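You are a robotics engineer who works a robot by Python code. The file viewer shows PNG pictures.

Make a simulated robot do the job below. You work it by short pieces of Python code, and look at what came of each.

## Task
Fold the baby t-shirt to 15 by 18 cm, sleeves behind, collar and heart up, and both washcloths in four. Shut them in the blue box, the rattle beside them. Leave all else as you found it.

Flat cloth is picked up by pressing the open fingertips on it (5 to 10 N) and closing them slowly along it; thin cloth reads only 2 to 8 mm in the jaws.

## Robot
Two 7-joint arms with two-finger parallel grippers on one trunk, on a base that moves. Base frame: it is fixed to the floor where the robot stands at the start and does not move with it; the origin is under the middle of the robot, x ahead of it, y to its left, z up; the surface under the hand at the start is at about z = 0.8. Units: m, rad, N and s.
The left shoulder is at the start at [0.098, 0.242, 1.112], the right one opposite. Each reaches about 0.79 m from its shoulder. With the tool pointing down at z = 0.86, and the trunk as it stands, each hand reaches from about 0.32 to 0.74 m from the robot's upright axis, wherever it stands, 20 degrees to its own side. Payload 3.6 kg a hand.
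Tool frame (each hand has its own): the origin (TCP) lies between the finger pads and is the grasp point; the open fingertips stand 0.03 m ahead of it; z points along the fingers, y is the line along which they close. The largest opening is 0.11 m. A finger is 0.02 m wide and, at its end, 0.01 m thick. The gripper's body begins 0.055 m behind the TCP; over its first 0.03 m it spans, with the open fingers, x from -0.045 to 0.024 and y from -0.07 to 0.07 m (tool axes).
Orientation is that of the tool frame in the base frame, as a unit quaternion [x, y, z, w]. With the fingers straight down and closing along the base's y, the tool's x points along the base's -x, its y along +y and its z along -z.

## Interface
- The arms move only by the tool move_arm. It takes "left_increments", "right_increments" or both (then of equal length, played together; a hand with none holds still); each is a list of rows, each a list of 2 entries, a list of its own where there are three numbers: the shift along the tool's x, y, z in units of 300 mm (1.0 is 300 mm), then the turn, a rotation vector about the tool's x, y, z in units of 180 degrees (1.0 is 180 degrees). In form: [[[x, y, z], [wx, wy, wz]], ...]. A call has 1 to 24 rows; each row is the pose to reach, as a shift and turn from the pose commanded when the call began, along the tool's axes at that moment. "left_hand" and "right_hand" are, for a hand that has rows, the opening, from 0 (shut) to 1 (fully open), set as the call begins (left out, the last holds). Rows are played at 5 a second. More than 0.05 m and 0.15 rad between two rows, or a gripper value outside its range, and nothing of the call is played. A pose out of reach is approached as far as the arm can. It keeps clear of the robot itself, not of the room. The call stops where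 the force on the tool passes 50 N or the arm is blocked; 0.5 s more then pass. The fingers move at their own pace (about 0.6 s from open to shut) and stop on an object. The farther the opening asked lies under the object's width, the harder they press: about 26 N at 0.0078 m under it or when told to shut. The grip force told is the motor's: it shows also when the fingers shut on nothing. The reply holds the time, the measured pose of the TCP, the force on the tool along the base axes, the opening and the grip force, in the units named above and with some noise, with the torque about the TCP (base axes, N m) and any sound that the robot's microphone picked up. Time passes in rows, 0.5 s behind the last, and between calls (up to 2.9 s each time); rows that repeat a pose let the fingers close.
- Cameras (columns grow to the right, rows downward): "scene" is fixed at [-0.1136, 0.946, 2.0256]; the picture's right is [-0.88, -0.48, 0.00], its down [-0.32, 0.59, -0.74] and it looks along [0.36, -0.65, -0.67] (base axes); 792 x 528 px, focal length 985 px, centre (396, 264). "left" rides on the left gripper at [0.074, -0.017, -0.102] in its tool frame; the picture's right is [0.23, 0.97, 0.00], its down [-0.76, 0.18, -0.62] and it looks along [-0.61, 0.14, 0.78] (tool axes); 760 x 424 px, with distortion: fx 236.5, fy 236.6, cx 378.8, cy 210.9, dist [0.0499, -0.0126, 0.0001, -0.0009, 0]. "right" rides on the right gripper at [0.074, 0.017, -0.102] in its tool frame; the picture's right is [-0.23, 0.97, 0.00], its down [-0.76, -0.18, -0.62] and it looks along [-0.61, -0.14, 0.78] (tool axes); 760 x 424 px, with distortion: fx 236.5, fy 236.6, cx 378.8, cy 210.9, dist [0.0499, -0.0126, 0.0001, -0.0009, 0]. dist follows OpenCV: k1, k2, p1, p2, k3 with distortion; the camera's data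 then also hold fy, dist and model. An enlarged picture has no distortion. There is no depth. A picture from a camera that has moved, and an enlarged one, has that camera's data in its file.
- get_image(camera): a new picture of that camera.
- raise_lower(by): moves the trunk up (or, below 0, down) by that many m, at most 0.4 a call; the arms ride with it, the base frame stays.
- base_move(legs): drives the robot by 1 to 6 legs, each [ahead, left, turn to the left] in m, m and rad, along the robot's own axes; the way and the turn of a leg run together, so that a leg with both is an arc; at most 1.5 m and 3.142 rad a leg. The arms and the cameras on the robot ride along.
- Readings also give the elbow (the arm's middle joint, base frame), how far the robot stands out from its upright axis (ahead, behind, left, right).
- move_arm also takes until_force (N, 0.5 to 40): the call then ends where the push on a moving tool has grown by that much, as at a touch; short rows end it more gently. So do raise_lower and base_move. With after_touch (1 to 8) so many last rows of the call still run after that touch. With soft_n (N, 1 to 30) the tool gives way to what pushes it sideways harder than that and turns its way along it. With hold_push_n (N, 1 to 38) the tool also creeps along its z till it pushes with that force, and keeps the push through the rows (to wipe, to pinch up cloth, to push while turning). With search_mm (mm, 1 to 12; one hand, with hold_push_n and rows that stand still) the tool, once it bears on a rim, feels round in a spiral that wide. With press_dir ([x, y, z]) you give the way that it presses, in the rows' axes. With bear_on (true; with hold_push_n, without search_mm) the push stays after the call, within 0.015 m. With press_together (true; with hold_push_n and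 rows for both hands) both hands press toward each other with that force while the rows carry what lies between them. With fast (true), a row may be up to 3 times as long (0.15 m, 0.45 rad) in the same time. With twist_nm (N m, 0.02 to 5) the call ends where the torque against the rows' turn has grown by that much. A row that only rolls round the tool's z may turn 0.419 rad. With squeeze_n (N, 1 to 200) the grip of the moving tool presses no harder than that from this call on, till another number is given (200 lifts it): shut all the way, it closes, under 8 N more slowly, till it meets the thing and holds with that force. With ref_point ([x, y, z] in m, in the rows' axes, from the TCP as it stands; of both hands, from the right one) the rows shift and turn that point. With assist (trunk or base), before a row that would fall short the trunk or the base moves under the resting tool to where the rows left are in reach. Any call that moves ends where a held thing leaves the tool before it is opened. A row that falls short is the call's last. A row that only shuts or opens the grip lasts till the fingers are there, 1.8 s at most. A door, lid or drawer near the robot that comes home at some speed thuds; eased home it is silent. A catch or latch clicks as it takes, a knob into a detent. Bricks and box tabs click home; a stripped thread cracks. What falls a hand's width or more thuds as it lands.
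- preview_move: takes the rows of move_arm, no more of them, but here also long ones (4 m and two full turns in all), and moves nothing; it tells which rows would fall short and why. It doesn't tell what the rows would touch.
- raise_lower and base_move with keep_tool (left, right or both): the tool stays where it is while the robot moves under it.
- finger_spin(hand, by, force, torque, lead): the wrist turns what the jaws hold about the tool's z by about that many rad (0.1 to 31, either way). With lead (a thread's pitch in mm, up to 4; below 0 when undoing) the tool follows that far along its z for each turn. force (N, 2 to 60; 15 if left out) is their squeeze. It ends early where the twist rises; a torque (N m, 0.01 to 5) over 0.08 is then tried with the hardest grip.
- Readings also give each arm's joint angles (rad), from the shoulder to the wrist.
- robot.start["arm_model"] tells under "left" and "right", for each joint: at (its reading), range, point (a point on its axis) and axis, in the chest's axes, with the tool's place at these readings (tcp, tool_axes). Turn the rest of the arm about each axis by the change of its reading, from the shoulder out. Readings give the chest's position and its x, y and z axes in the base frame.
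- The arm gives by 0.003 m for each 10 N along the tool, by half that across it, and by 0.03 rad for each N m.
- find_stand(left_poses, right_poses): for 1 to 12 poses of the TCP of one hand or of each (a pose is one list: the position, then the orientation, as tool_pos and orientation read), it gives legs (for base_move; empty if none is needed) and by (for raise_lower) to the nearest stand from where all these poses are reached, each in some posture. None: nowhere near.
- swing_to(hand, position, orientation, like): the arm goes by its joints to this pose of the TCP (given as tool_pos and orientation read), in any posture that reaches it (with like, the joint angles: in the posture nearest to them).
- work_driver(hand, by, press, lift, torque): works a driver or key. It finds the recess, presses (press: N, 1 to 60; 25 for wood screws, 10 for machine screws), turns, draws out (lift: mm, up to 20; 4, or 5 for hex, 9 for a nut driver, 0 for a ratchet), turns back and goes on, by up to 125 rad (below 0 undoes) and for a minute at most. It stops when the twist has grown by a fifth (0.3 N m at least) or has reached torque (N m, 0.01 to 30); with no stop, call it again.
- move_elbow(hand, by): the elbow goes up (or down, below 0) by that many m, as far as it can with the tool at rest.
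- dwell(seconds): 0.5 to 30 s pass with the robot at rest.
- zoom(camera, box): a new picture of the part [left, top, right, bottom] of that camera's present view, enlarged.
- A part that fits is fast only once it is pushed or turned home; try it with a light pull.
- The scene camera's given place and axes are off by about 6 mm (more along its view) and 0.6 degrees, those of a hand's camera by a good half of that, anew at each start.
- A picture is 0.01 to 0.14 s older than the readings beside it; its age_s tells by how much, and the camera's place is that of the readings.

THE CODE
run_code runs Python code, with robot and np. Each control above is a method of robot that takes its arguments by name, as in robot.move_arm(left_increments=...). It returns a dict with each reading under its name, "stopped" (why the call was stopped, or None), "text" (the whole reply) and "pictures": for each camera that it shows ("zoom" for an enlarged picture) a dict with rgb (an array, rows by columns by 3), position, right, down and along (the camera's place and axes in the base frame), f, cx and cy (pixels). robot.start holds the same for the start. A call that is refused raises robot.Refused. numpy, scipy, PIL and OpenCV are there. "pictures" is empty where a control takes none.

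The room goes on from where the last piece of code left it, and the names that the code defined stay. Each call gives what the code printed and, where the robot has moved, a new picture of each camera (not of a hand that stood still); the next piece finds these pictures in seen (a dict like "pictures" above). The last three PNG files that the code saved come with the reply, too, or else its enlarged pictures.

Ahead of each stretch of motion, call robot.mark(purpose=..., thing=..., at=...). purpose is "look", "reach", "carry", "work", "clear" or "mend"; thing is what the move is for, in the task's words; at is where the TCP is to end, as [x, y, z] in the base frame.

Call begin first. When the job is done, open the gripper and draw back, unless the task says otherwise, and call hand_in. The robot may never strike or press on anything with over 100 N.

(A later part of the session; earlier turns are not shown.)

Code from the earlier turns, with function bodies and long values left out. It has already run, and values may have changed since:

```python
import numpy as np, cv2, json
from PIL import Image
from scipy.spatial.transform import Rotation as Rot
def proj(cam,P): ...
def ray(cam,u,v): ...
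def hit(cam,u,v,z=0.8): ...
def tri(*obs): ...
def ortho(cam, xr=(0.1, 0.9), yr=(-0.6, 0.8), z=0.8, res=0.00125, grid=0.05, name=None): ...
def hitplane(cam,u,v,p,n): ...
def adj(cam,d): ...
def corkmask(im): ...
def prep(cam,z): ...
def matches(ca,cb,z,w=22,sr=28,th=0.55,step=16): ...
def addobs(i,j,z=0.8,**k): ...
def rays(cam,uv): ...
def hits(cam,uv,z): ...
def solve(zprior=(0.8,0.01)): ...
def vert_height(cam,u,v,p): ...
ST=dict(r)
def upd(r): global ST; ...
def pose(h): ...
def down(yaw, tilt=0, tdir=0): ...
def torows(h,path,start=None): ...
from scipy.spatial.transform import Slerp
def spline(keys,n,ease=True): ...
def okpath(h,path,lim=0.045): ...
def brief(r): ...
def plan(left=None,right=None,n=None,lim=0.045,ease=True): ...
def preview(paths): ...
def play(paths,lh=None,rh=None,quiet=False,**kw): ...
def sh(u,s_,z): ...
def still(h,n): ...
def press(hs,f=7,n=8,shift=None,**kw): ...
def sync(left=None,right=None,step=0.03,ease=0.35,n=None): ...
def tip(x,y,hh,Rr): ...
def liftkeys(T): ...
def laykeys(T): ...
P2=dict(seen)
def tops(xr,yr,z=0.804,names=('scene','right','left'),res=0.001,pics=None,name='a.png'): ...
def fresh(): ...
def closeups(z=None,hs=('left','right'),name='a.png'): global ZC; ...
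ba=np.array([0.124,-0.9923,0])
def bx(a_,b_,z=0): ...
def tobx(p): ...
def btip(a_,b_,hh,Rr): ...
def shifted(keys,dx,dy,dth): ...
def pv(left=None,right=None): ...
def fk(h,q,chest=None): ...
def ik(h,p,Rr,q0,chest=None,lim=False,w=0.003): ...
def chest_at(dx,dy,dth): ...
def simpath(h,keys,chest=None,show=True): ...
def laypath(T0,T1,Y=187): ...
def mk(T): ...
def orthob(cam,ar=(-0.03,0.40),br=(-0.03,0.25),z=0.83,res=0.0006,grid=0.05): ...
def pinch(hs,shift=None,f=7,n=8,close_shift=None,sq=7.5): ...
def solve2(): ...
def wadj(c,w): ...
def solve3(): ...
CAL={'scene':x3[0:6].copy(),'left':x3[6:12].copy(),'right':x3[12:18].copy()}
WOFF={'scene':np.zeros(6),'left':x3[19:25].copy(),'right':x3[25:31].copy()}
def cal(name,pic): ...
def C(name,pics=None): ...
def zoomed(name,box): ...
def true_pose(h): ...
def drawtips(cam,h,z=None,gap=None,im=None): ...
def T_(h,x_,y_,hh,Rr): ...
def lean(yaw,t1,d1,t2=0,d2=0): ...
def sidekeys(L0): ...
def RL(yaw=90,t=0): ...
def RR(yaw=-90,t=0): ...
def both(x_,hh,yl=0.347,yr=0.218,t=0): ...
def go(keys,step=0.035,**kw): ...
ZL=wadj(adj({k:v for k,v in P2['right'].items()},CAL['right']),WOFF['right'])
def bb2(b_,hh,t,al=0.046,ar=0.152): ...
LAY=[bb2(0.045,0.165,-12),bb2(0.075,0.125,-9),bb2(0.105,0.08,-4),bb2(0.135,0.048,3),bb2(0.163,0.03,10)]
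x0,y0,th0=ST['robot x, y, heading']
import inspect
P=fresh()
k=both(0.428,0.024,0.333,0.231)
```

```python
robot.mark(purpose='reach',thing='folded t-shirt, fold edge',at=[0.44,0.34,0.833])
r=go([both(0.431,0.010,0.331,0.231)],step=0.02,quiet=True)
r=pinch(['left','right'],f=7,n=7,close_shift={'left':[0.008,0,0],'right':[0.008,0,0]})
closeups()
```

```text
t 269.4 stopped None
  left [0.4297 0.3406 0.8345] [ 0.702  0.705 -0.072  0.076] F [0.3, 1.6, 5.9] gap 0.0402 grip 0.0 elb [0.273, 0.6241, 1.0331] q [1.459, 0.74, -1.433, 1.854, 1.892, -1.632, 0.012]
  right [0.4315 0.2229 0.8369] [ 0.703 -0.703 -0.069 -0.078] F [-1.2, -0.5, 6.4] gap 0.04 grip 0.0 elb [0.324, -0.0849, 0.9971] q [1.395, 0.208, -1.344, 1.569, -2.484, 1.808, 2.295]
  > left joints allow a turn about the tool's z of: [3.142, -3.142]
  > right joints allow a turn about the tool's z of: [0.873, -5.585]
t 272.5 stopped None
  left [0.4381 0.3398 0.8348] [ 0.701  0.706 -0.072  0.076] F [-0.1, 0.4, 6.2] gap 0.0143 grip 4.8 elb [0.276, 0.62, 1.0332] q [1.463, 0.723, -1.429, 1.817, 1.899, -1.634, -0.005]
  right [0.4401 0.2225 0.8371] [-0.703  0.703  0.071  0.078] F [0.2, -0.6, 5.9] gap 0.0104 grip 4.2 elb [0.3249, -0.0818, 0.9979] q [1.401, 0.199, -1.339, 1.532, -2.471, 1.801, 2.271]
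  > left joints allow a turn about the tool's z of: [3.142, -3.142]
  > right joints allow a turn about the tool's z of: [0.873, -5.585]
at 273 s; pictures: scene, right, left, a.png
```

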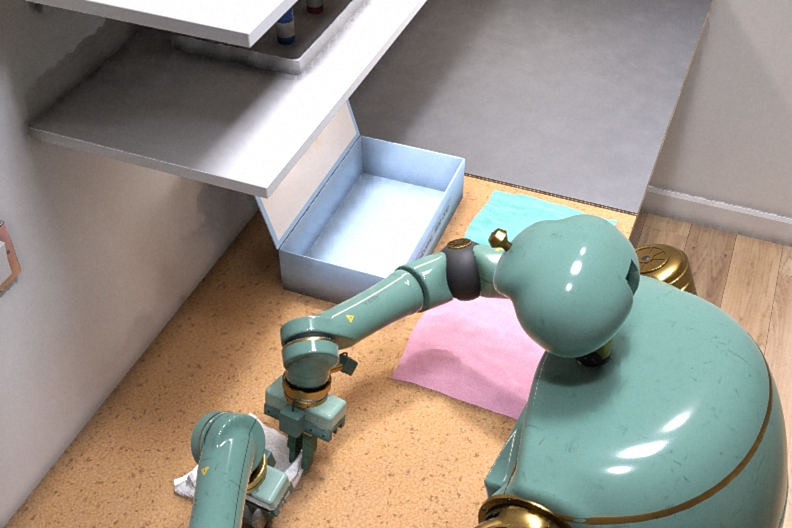

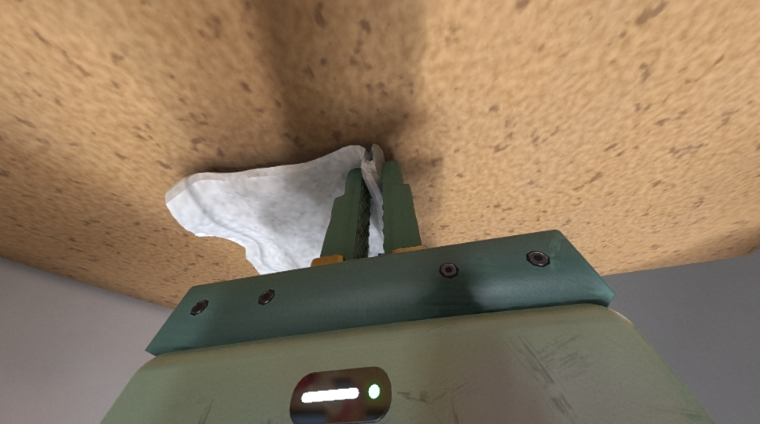

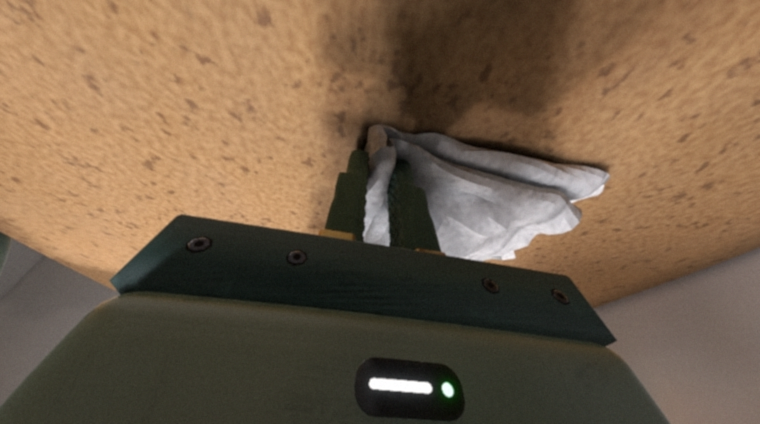

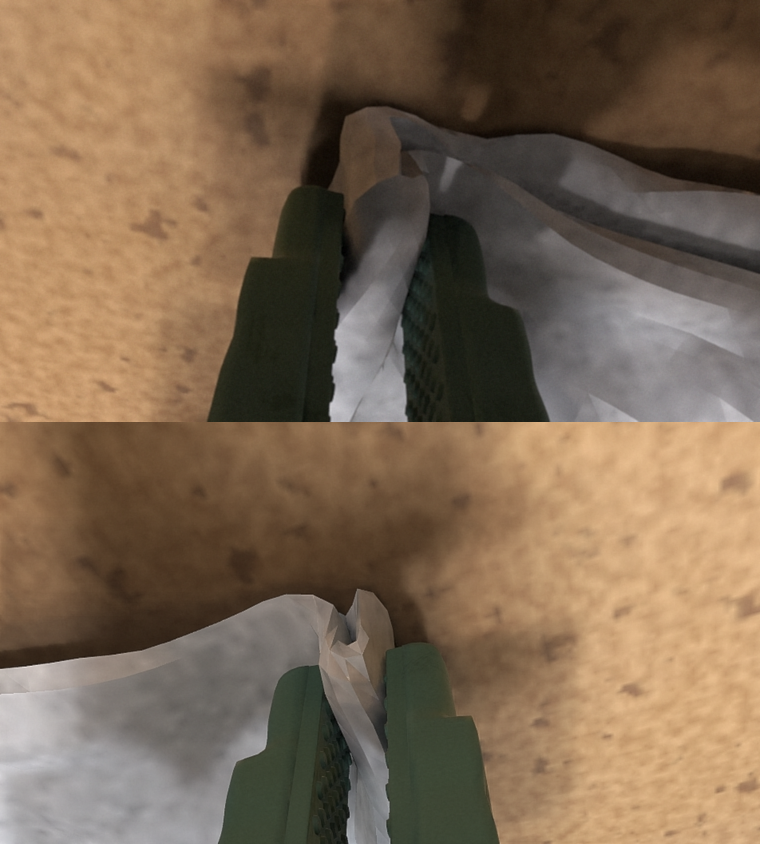

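```python
k=both(0.445,0.195,0.331,0.231)
robot.mark(purpose='carry',thing='folded t-shirt',at=list(map(float,k[0][0])))
r=go([both(0.441,0.02,0.331,0.231),both(0.452,0.10,0.331,0.231),k],step=0.022,lh=0,rh=0,squeeze_n=20)
P=fresh()
z=zoomed('scene',[120,330,420,528]);Image.fromarray(z['rgb']).save('z.png')
```

```text
t 275.3 stopped None
  left [0.4453 0.341  1.0209] [ 0.704  0.702 -0.077  0.071] F [0.1, -0.4, 0.2] gap 0.0077 grip 19.5 elb [0.2899, 0.616, 1.144] q [1.902, 0.705, -1.41, 1.77, 2.44, -1.95, 0.161]
  right [0.4464 0.2228 1.021 ] [ 0.705 -0.702 -0.075 -0.071] F [-0.1, 0.7, -0.1] gap 0.0066 grip 20.6 elb [0.347, -0.073, 1.1169] q [1.782, 0.166, -1.243, 1.48, -2.267, 2.096, 2.171]
  > left joints allow a turn about the tool's z of: [3.84, -3.491]
  > right joints allow a turn about the tool's z of: [1.047, -5.236]
at 277 s; pictures: scene, right, left, z.png
```

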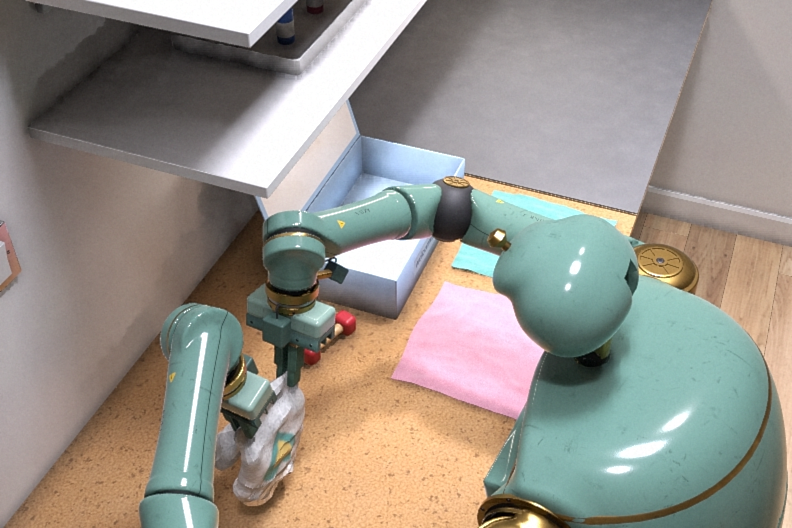

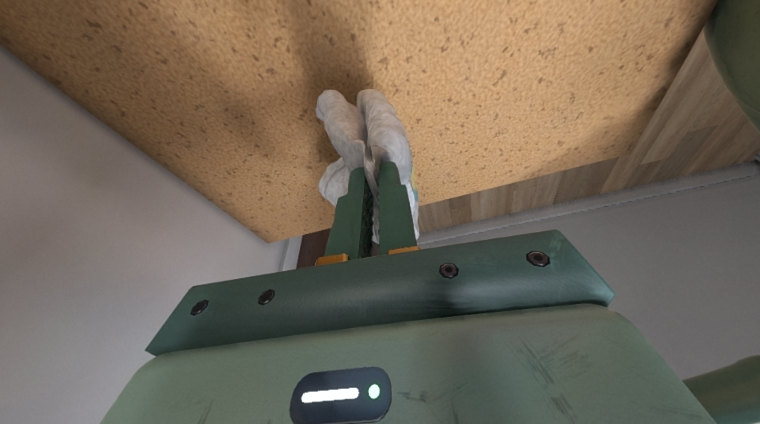

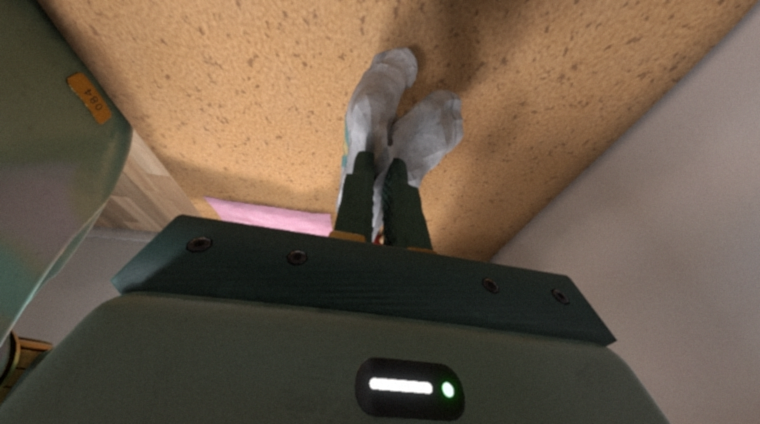

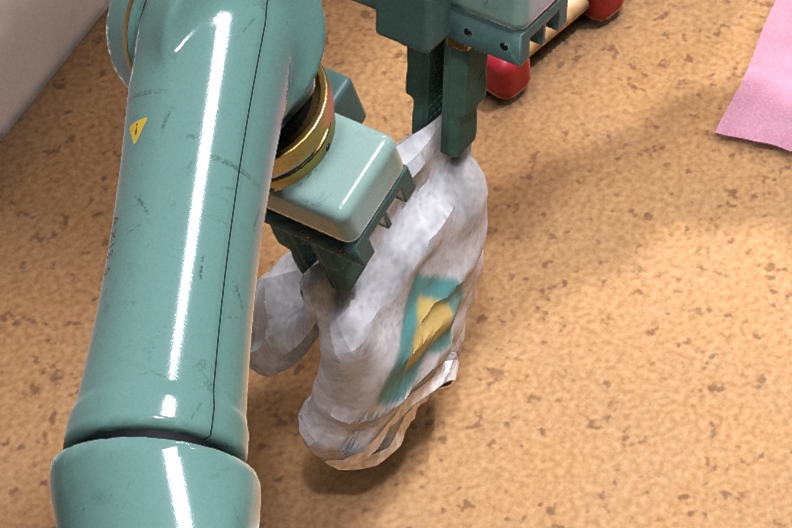

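```python
cl=C('left',P);cs=z
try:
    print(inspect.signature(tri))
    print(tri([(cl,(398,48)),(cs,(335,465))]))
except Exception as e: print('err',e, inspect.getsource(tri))
x0,y0,th=ST['robot x, y, heading']
for B in [(-0.13,-0.06,-0.08),(-0.10,-0.06,-0.08),(-0.07,-0.06,-0.08),(-0.012,-0.06,-0.08)]:
    d=(B[0]-x0,B[1]-y0,B[2]-th)
    keys=[bb2(-0.07,0.185,-12)]
    L=shifted([k[0] for k in keys],*d);R=shifted([k[1] for k in keys],*d)
    print(B,pv(L,R))
B=(-0.012,-0.06,-0.08);d=(B[0]-x0,B[1]-y0,B[2]-th)
keys=LAY
print(pv(shifted([k[0] for k in keys],*d),shifted([k[1] for k in keys],*d)))
```

```text
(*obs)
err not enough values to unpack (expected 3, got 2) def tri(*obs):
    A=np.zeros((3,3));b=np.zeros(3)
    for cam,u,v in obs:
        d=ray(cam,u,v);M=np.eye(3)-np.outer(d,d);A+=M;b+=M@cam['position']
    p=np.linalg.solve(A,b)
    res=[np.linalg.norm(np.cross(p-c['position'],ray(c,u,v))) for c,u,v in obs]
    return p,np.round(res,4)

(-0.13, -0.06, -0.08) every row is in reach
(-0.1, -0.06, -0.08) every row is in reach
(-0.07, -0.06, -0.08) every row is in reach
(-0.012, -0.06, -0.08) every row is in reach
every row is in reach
at 277 s; pictures: scene
```

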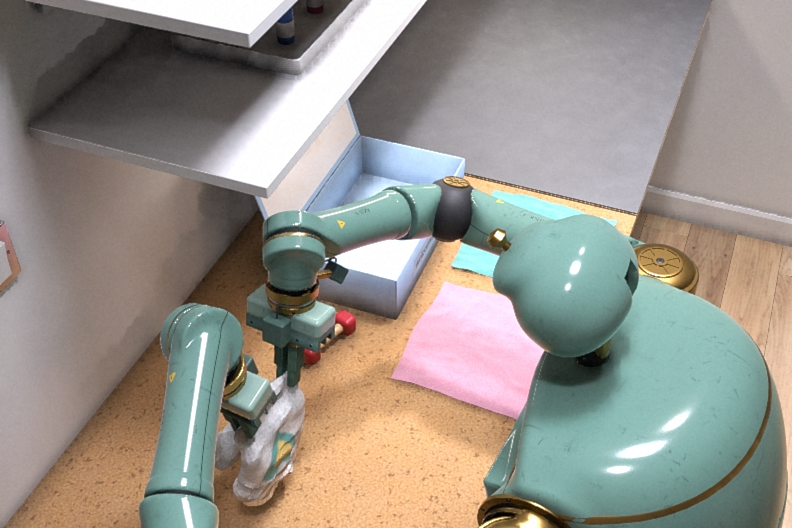

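```python
print(tri((cl,398,48),(cs,335,465)))
print(tri((cl,445,92),(cs,262,372)))
def simworld(h,keys,B,q=None):
    x0,y0,th=ST['robot x, y, heading'];d=(B[0]-x0,B[1]-y0,B[2]-th);ch=chest_at(*d)
    q=np.array(ST[h+'_joint angles']) if q is None else q
    p,R_=fk(h,q,ch)[:2];prev=(p,R_ if isinstance(R_,Rot) else Rot.from_matrix(R_))
    for k in keys:
        for u in np.linspace(0.1,1,10):
            pz=(prev[0]*(1-u)+k[0]*u,Slerp([0,1],Rot.concatenate([prev[1],k[1]]))(u));q,e=ik(h,pz[0],pz[1],q,ch)
        prev=k;pts=fk(h,q,ch)[2]
        print(h,np.round(q,2),'err %.3f'%e,'elbow',np.round(tobx(pts[3]),3),'wrist',np.round(tobx(pts[5]),3))
    return q
for B in [(-0.012,-0.06,-0.08),(-0.012,-0.03,-0.08),(-0.13,-0.06,-0.08)]:
    print(B)
    keys=[bb2(-0.07,0.185,-12)]+(LAY if B[0]>-0.1 else [])
    simworld('right',[k[1] for k in keys],B);simworld('left',[k[0] for k in keys],B)
```

```text
(array([0.4523, 0.3479, 0.8411]), array([0.0017, 0.0017]))
(array([0.5018, 0.3363, 0.8783]), array([0.0011, 0.0011]))
(-0.012, -0.06, -0.08)
right [ 1.76  0.8  -1.26  1.88 -2.03  2.28  1.73] err 0.000 elbow [ 0.395 -0.223  1.112] wrist [ 0.201 -0.025  1.196]
right [ 1.83  0.53 -1.41  1.32 -2.1   2.25  1.43] err 0.000 elbow [ 0.333 -0.163  1.125] wrist [0.201 0.09  1.176]
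right [ 1.75  0.48 -1.4   1.22 -2.13  2.13  1.42] err 0.000 elbow [ 0.32  -0.153  1.104] wrist [0.201 0.109 1.138]
right [ 1.66  0.43 -1.37  1.14 -2.17  1.97  1.43] err 0.000 elbow [ 0.309 -0.148  1.077] wrist [0.201 0.12  1.095]
right [ 1.58  0.41 -1.32  1.1  -2.21  1.79  1.46] err 0.000 elbow [ 0.302 -0.147  1.055] wrist [0.201 0.124 1.063]
right [ 1.52  0.39 -1.28  1.07 -2.25  1.63  1.49] err 0.000 elbow [ 0.296 -0.148  1.039] wrist [0.201 0.126 1.042]
left [ 1.97  0.18 -1.5   1.69  2.44 -1.69  0.69] err 0.000 elbow [-0.291 -0.008  1.167] wrist [-0.004 -0.025  1.195]
left [ 1.88  0.13 -1.49  1.24  2.46 -1.85  0.37] err 0.000 elbow [-0.275 -0.007  1.141] wrist [-0.004  0.09   1.175]
left [ 1.81  0.11 -1.5   1.17  2.33 -1.8   0.26] err 0.000 elbow [-0.269 -0.007  1.117] wrist [-0.004  0.109  1.138]
left [ 1.73  0.09 -1.52  1.1   2.15 -1.7   0.15] err 0.000 elbow [-0.263 -0.008  1.093] wrist [-0.004  0.12   1.095]
left [ 1.68  0.08 -1.54  1.06  1.96 -1.57  0.07] err 0.000 elbow [-0.26  -0.01   1.076] wrist [-0.004  0.124  1.063]
left [ 1.65  0.07 -1.57  1.04  1.8  -1.46  0.02] err 0.000 elbow [-0.257 -0.012  1.067] wrist [-0.004  0.126  1.042]
(-0.012, -0.03, -0.08)
right [ 1.78  0.88 -1.28  1.87 -2.03  2.3   1.63] err 0.000 elbow [ 0.379 -0.239  1.116] wrist [ 0.201 -0.025  1.196]
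right [ 1.84  0.59 -1.43  1.32 -2.1   2.27  1.36] err 0.000 elbow [ 0.318 -0.17   1.127] wrist [0.201 0.09  1.176]
right [ 1.76  0.53 -1.41  1.22 -2.13  2.14  1.35] err 0.000 elbow [ 0.305 -0.159  1.105] wrist [0.201 0.109 1.138]
right [ 1.66  0.49 -1.37  1.14 -2.16  1.98  1.37] err 0.000 elbow [ 0.294 -0.153  1.078] wrist [0.201 0.12  1.095]
right [ 1.58  0.46 -1.32  1.1  -2.2   1.8   1.4 ] err 0.000 elbow [ 0.287 -0.152  1.056] wrist [0.201 0.124 1.063]
right [ 1.52  0.44 -1.27  1.07 -2.23  1.64  1.43] err 0.000 elbow [ 0.281 -0.152  1.04 ] wrist [0.201 0.126 1.042]
left [ 1.97  0.08 -1.5   1.59  2.44 -1.69  0.68] err 0.000 elbow [-0.291 -0.01   1.168] wrist [-0.004 -0.025  1.195]
left [ 1.88  0.03 -1.49  1.13  2.46 -1.85  0.36] err 0.000 elbow [-0.273 -0.01   1.142] wrist [-0.004  0.09   1.175]
left [ 1.81  0.01 -1.51  1.05  2.33 -1.8   0.25] err 0.000 elbow [-0.267 -0.011  1.119] wrist [-0.004  0.109  1.138]
left [ 1.74 -0.01 -1.53  0.98  2.16 -1.69  0.13] err 0.000 elbow [-0.261 -0.013  1.095] wrist [-0.004  0.12   1.095]
left [ 1.69 -0.03 -1.56  0.94  1.98 -1.56  0.05] err 0.000 elbow [-0.257 -0.015  1.08 ] wrist [-0.004  0.124  1.063]
left [ 1.67 -0.04 -1.6   0.9   1.82 -1.44 -0.01] err 0.000 elbow [-0.254 -0.017  1.071] wrist [-0.004  0.126  1.042]
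(-0.13, -0.06, -0.08)
right [ 1.89  0.54 -1.45  1.28 -2.08  2.29  1.36] err 0.000 elbow [ 0.321 -0.283  1.141] wrist [ 0.201 -0.025  1.196]
left [ 1.92  0.07 -1.49  1.15  2.52 -1.89  0.37] err 0.000 elbow [-0.271 -0.129  1.154] wrist [-0.004 -0.025  1.195]
at 277 s; pictures: none, as the robot has not moved
```

```python
k=bb2(-0.07,0.19,-12,0.049,0.149)
robot.mark(purpose='carry',thing='folded t-shirt to the blue box',at=list(map(float,k[0][0])))
r=upd(robot.base_move(legs=[[-0.06,-0.255,-0.08]]));brief(r)
print(ST['robot x, y, heading'])
print(pv([k[0]],[k[1]]))
if not r['stopped']:
    r=go([k],step=0.025)
print(tobx(ST['right_elbow']))
P=fresh()
z=zoomed('scene',[250,130,550,400]);Image.fromarray(z['rgb']).save('z.png')
```

```text
t 279.6 stopped None
  left [0.3851 0.0517 1.0209] [ 0.731  0.674 -0.079  0.068] F [0.0, -0.4, 0.4] gap 0.0077 grip 19.4 elb [0.2522, 0.3378, 1.144] q [1.902, 0.707, -1.41, 1.77, 2.44, -1.948, 0.161]
  right [ 0.3763 -0.0665  1.0214] [-0.677  0.729  0.073  0.074] F [0.0, 0.8, 0.0] gap 0.0066 grip 20.7 elb [0.2542, -0.352, 1.117] q [1.782, 0.166, -1.243, 1.48, -2.265, 2.096, 2.169]
[-0.1358, -0.0533, -0.076]
every row is in reach
t 283.3 stopped None
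  left [ 0.3966 -0.1563  1.0193] [ 0.648  0.747 -0.148  0.01 ] F [0.9, -0.8, 0.1] gap 0.0077 grip 18.5 elb [0.2908, 0.139, 1.159] q [1.937, 0.044, -1.491, 1.119, 2.531, -1.897, 0.365]
  right [ 0.4128 -0.2747  1.019 ] [ 0.733 -0.664 -0.147  0.009] F [0.1, 1.5, 0.1] gap 0.0066 grip 20.5 elb [0.2137, -0.4602, 1.148] q [1.913, 0.536, -1.471, 1.267, -2.053, 2.285, 1.365]
  > left joints allow a turn about the tool's z of: [4.014, -2.967]
  > right joints allow a turn about the tool's z of: [1.92, -4.363]
[ 0.317  -0.2831  1.148 ]
at 284 s; pictures: scene, right, left, z.png
```

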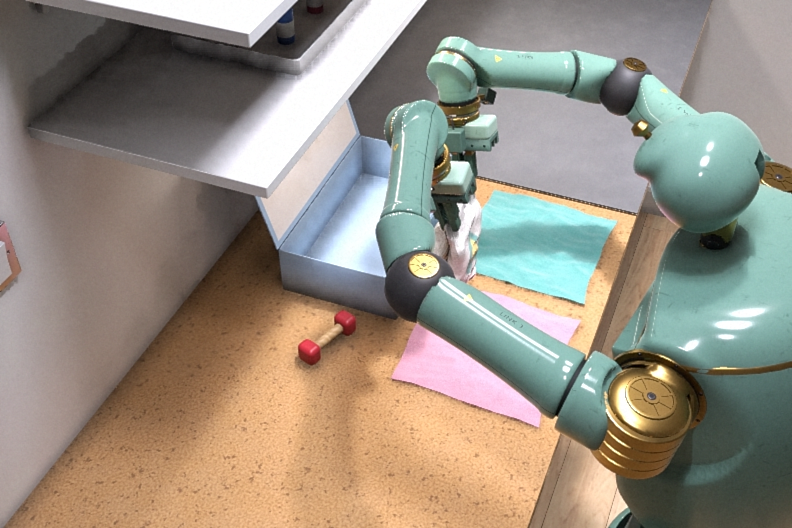

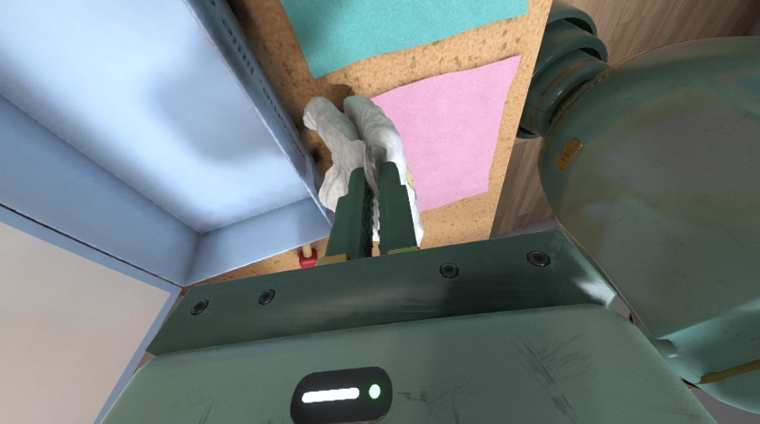

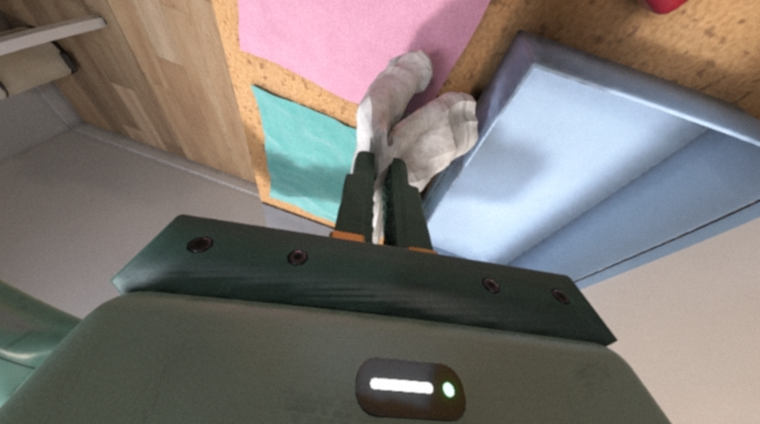

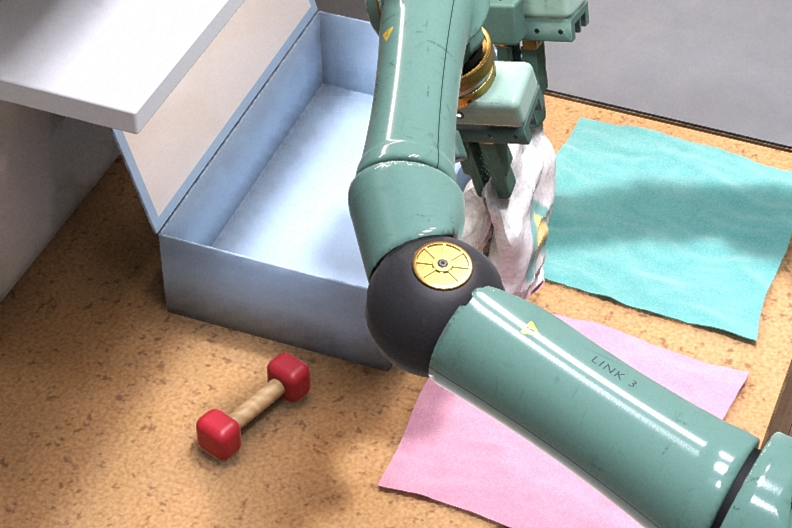

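```python
AL,AR=0.049,0.149
LAY=[bb2(0.078,0.122,-9,AL,AR),bb2(0.107,0.078,-3,AL,AR),bb2(0.137,0.046,5,AL,AR),bb2(0.165,0.028,13,AL,AR)]
d=(0.123,0.0154,0)
k0=bb2(0.054,0.165,-12,AL,AR)
t=pv(shifted([k[0] for k in [k0]+LAY],*d),shifted([k[1] for k in [k0]+LAY],*d));print(t)
if t.startswith('every'):
    robot.mark(purpose='carry',thing='folded t-shirt into the blue box',at=list(map(float,LAY[-1][0][0])))
    r=go([bb2(-0.068,0.166,-12,AL,AR)],step=0.02,quiet=True)
    r=upd(robot.base_move(legs=[[0.1205,0.0244,0]]));brief(r)
    print(ST['robot x, y, heading'],tobx(ST['right_elbow']))
    for h in('left','right'):
        p,R_=true_pose(h);print(h,tobx(p+R_.apply([0,0,0.03])))
    z=zoomed('scene',[250,130,550,400]);Image.fromarray(z['rgb']).save('z.png')
```

```text
every row is in reach
t 288.2 stopped None
  left [ 0.5187 -0.1421  0.9948] [ 0.649  0.746 -0.147  0.01 ] F [0.5, -1.0, -0.1] gap 0.0077 grip 18.7 elb [0.414, 0.154, 1.1431] q [1.888, 0.049, -1.496, 1.133, 2.471, -1.857, 0.34]
  right [ 0.5342 -0.2604  0.9948] [ 0.733 -0.665 -0.147  0.009] F [-0.1, 1.3, 0.0] gap 0.0066 grip 20.5 elb [0.3349, -0.4468, 1.1328] q [1.859, 0.545, -1.463, 1.286, -2.061, 2.234, 1.395]
[-0.0137, -0.0356, -0.08] [ 0.3188 -0.1612  1.1328]
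left [0.0501 0.0533 0.9665]
right [0.1494 0.0535 0.9658]
at 288 s; pictures: scene, right, left, z.png
```

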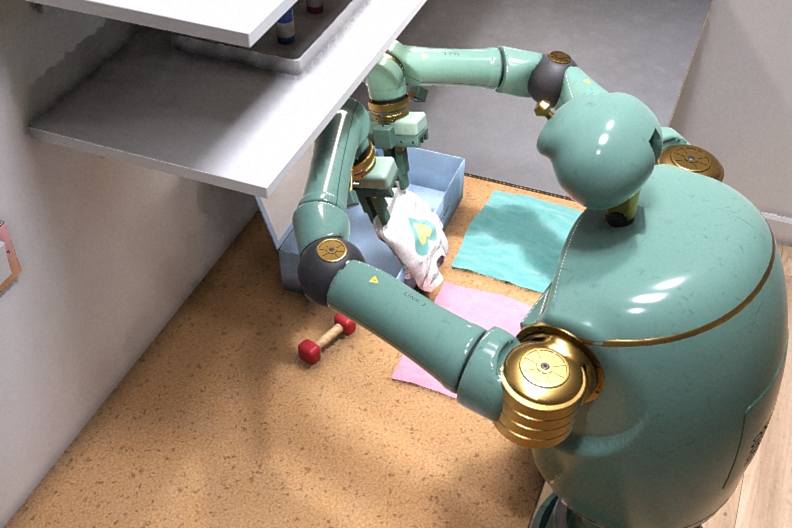

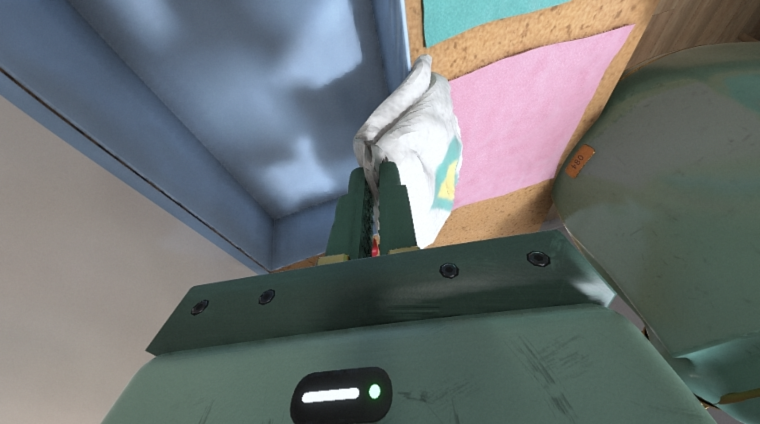

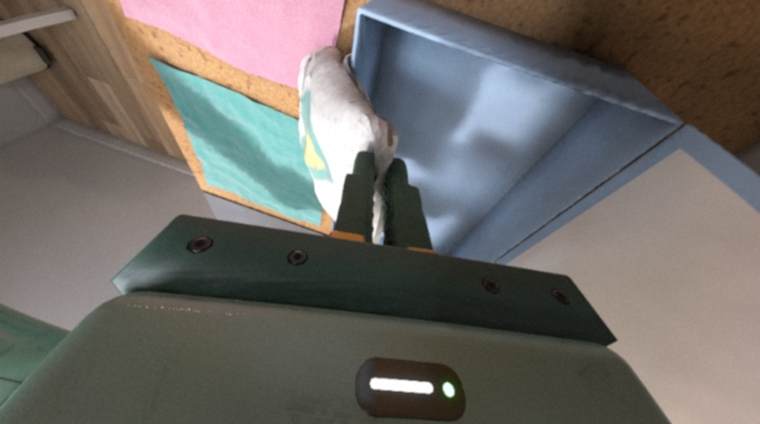

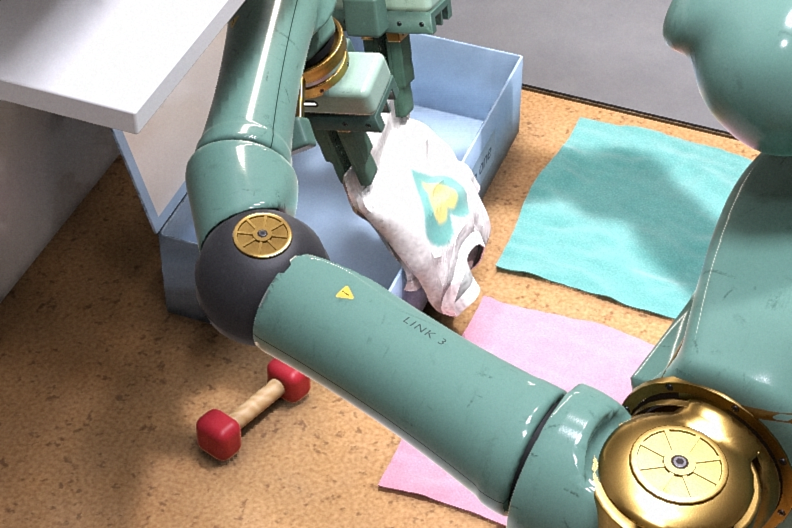

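```python
AL,AR=0.053,0.153
LAY=[bb2(0.078,0.122,-9,0.051,0.151),bb2(0.107,0.078,-3,AL,AR),bb2(0.137,0.046,5,AL,AR),bb2(0.165,0.028,13,AL,AR)]
t=pv([k[0] for k in LAY],[k[1] for k in LAY]);print(t)
if t.startswith('every'):
    r=go(LAY,step=0.016)
    for h in('left','right'):
        p,R_=true_pose(h);print(h,tobx(p+R_.apply([0,0,0.03])))
    z=zoomed('scene',[250,130,550,400]);Image.fromarray(z['rgb']).save('z.png')
    P=fresh()
    Image.fromarray(np.hstack([orthob(C(n,P),ar=(-0.03,0.26),z=0.82) for n in('left','right')])).save('a.png')
```

```text
every row is in reach
t 291.8 stopped None
  left [ 0.6172 -0.1328  0.8563] [0.664 0.732 0.016 0.154] F [0.0, -0.1, 0.7] gap 0.0076 grip 18.4 elb [0.4108, 0.1422, 1.0668] q [1.655, 0.007, -1.593, 1.007, 1.728, -1.419, 0.052]
  right [ 0.6333 -0.2515  0.8566] [ 0.749 -0.645 -0.003 -0.151] F [-0.6, 0.8, 1.1] gap 0.0064 grip 21.0 elb [0.338, -0.426, 1.0393] q [1.518, 0.466, -1.306, 1.148, -2.213, 1.557, 1.517]
  > left joints allow a turn about the tool's z of: [2.967, -2.967]
  > right joints allow a turn about the tool's z of: [1.745, -4.538]
left [0.0531 0.165  0.8282]
right [0.1529 0.1655 0.8278]
at 292 s; pictures: scene, right, left, z.png, a.png
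```

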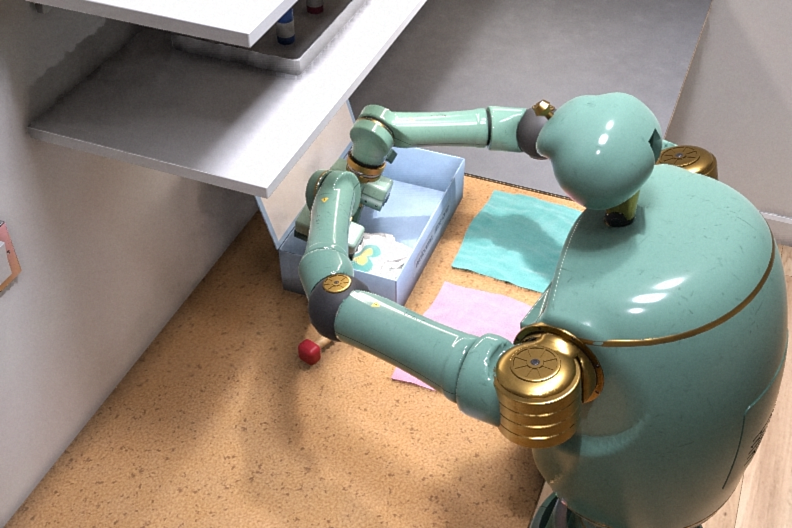

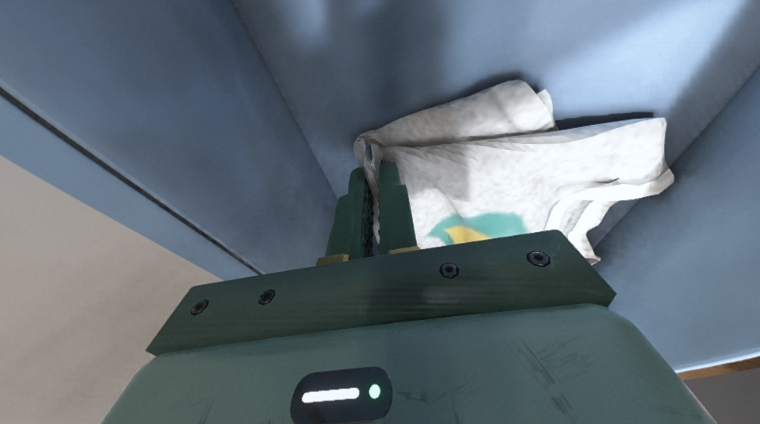

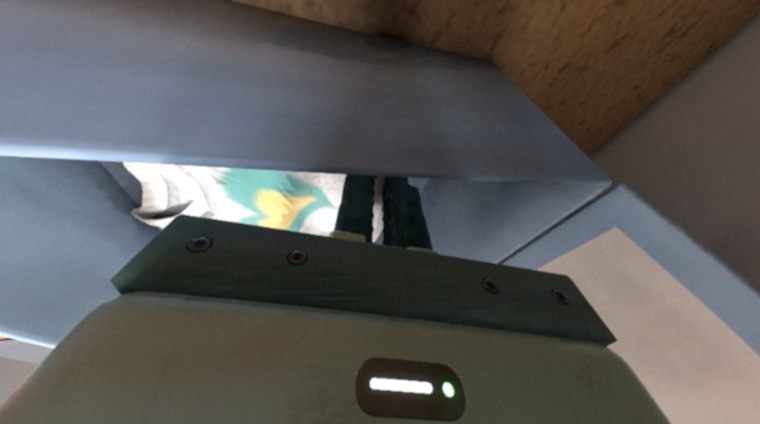

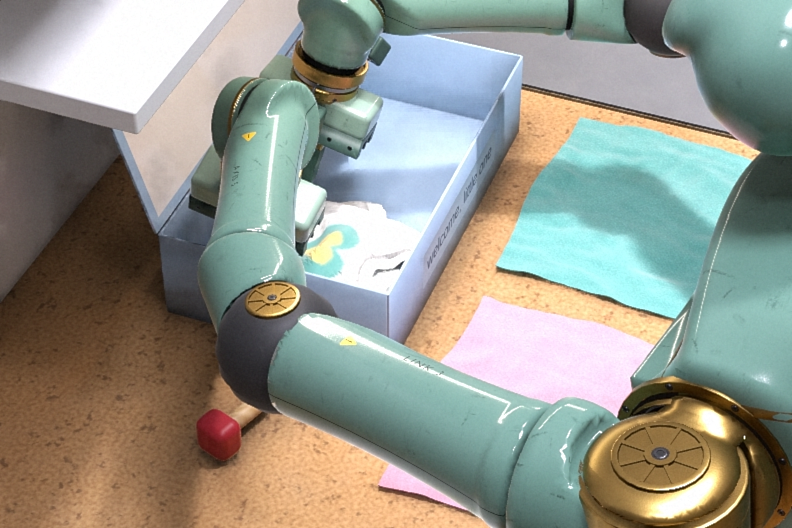

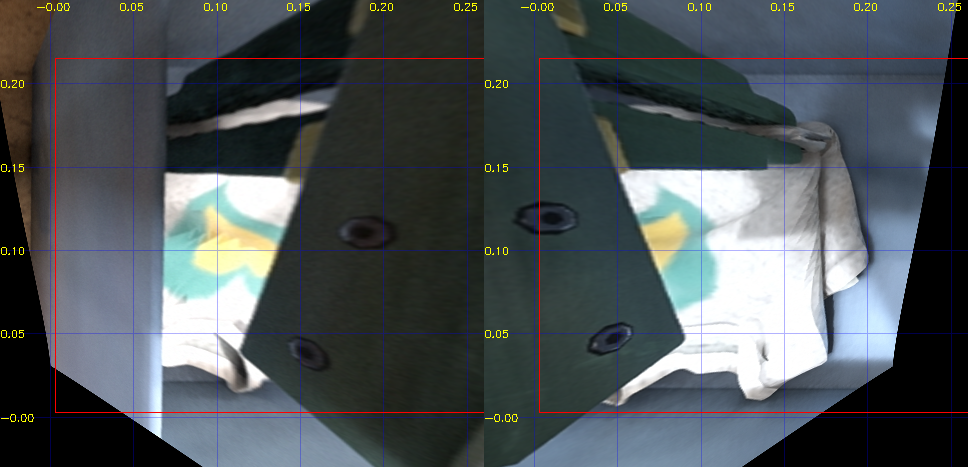

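```python
z1=zoomed('right',[340,50,700,250]);z2=zoomed('left',[100,130,440,260]);z3=zoomed('scene',[335,215,425,295])
Image.fromarray(z1['rgb']).save('z1.png');Image.fromarray(z2['rgb']).save('z2.png');Image.fromarray(z3['rgb']).save('z3.png')
cr=C('right',P)
for nm,(u,v),zz in [('hem corner',(520,80),0.81),('hem corner2',(548,90),0.805),('hem hidden',(555,127),0.808),('top R shoulder',(665,118),0.818),('collar tip R',(674,177),0.818),('collar tip L',(597,262),0.818),('top edge mid',(555,128),0.824),('fold R',(356,140),0.83)]:
    print(nm,np.round(tobx(hit(cr,u,v,zz)),3))
```

```text
hem corner [0.195 0.09  0.81 ]
hem corner2 [0.186 0.075 0.805]
hem hidden [0.167 0.067 0.808]
top R shoulder [0.174 0.032 0.818]
collar tip R [0.138 0.01  0.818]
collar tip L [0.043 0.005 0.818]
top edge mid [0.178 0.074 0.824]
fold R [0.185 0.168 0.83 ]
at 292 s; pictures: z1.png, z2.png, z3.png
```

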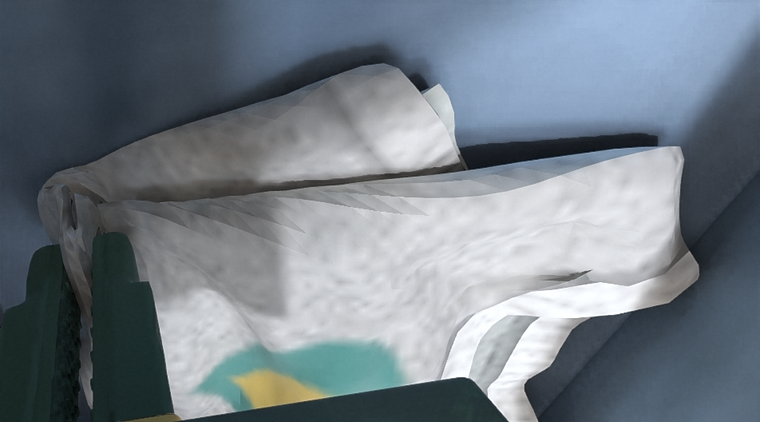

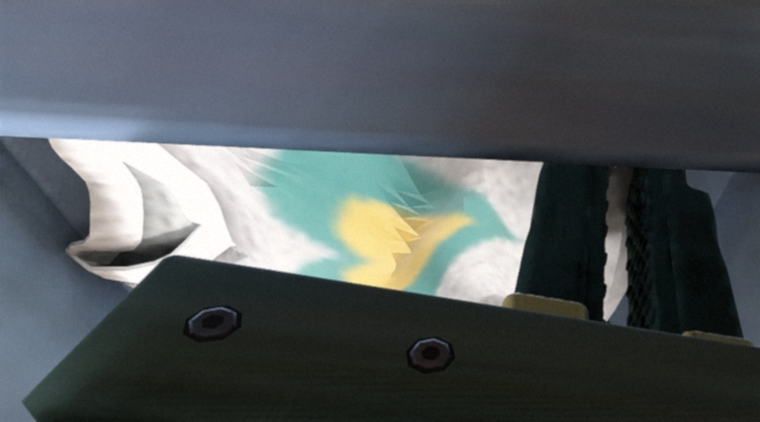

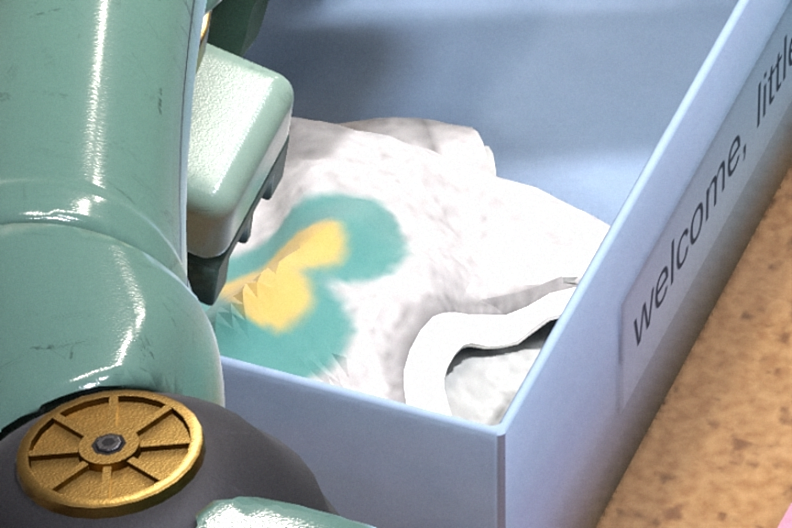

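```python
keys=[bb2(0.167,0.024,14,AL,AR),bb2(0.182,0.032,19,AL,AR),bb2(0.179,0.06,19,AL,AR),bb2(0.125,0.135,10,AL-0.005,AR+0.012)]
t=pv([k[0] for k in keys],[k[1] for k in keys]);print(t)
if t.startswith('every'):
    robot.mark(purpose='clear',thing='folded t-shirt',at=list(map(float,keys[-1][0][0])))
    p1=sync([keys[0][0]],[keys[0][1]],n=3)
    r=play(p1,lh=0.026,rh=0.026,quiet=True)
    if not r['stopped']: r=go(keys[1:],step=0.018)
    P=fresh()
    z=zoomed('scene',[300,185,450,315]);Image.fromarray(z['rgb']).save('z.png')
    Image.fromarray(np.hstack([orthob(C(n,P),ar=(-0.03,0.26),z=0.815) for n in('left','right')])).save('a.png')
```

```text
every row is in reach
t 296.1 stopped None
  left [ 0.5783 -0.1323  0.9637] [ 0.661  0.738 -0.002  0.137] F [0.3, 0.6, 0.7] gap 0.0255 grip 0.1 elb [0.4151, 0.1638, 1.133] q [1.857, 0.08, -1.552, 1.227, 1.986, -1.642, 0.271]
  right [ 0.5959 -0.2681  0.9639] [ 0.747 -0.65  -0.02  -0.134] F [0.1, 0.1, 0.2] gap 0.0255 grip 0.1 elb [0.3261, -0.4619, 1.097] q [1.709, 0.597, -1.316, 1.358, -2.162, 1.813, 1.529]
  > left joints allow a turn about the tool's z of: [3.316, -3.316]
  > right joints allow a turn about the tool's z of: [1.745, -4.538]
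at 296 s; pictures: scene, right, left, z.png, a.png
```

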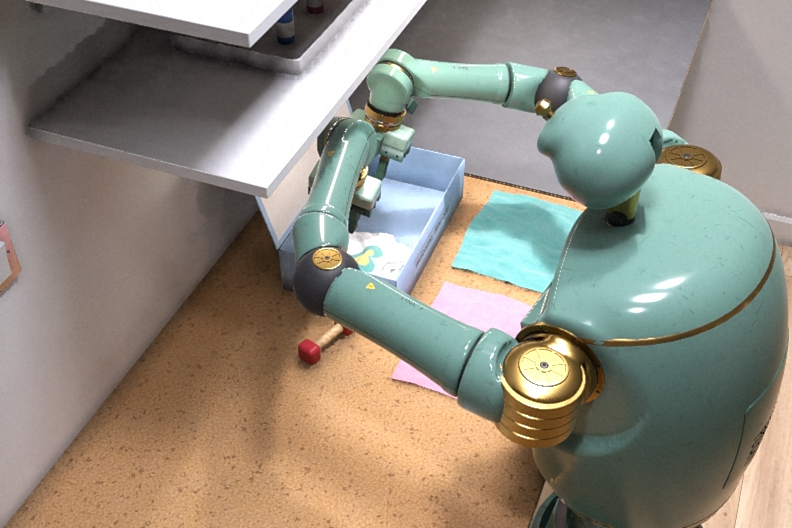

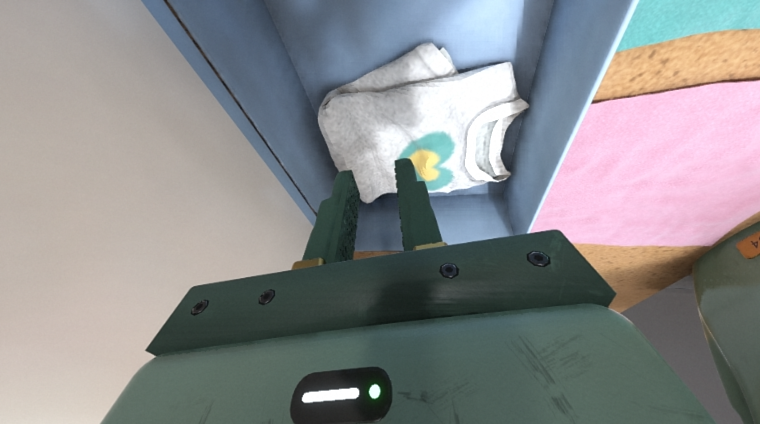

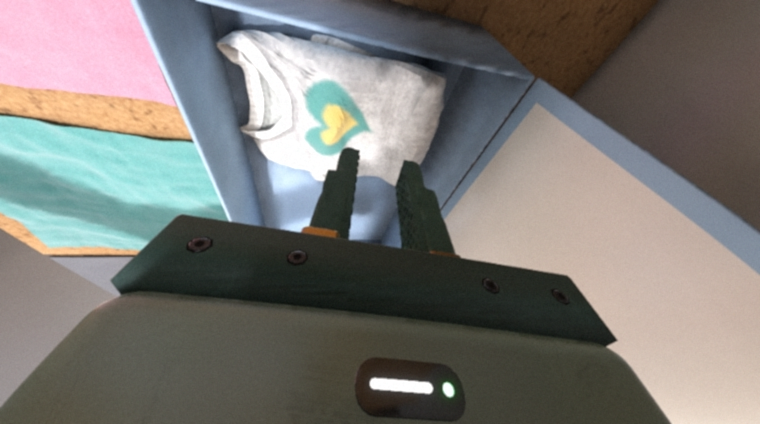

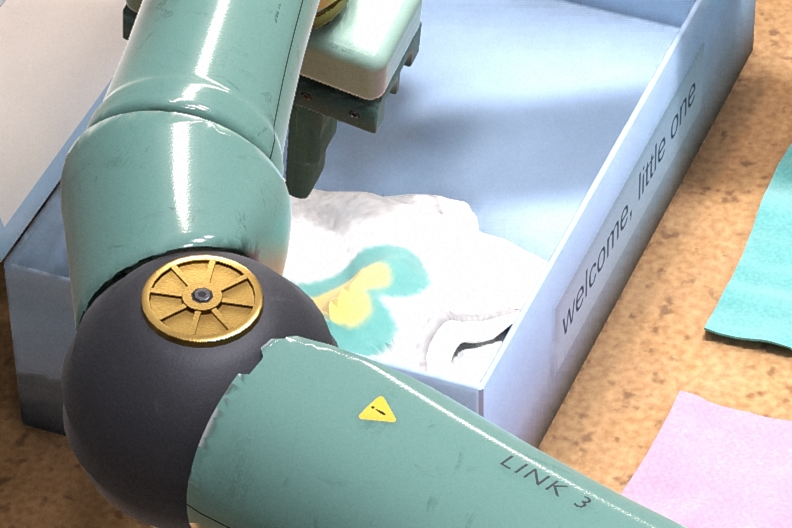

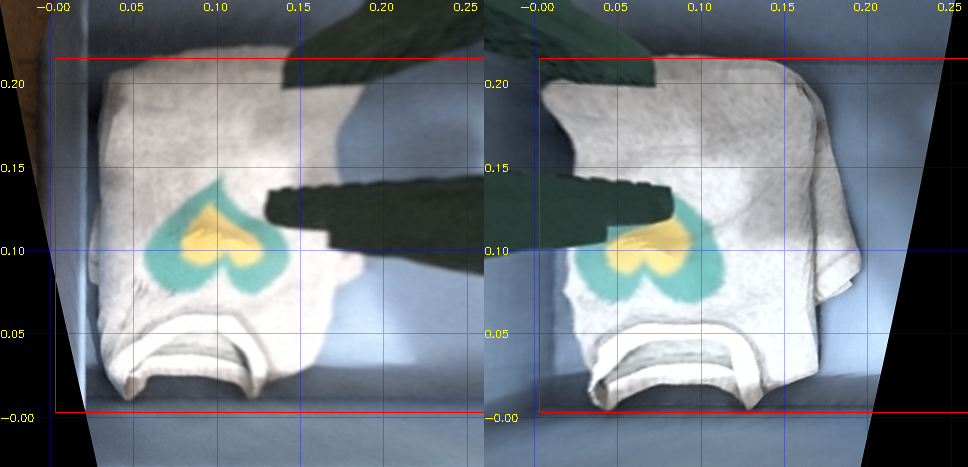

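```python
zl=zoomed('left',[190,10,480,200]);zr=zoomed('right',[280,30,570,220])
Image.fromarray(zl['rgb']).resize((1520,zl['rgb'].shape[0]*1520//zl['rgb'].shape[1]),Image.LANCZOS).save('z1.png')
Image.fromarray(zr['rgb']).resize((1520,zr['rgb'].shape[0]*1520//zr['rgb'].shape[1]),Image.LANCZOS).save('z2.png')
print(zl['rgb'].shape,zr['rgb'].shape)
```

```text
(422, 760, 3) (422, 760, 3)
at 296 s; pictures: z1.png, z2.png
```

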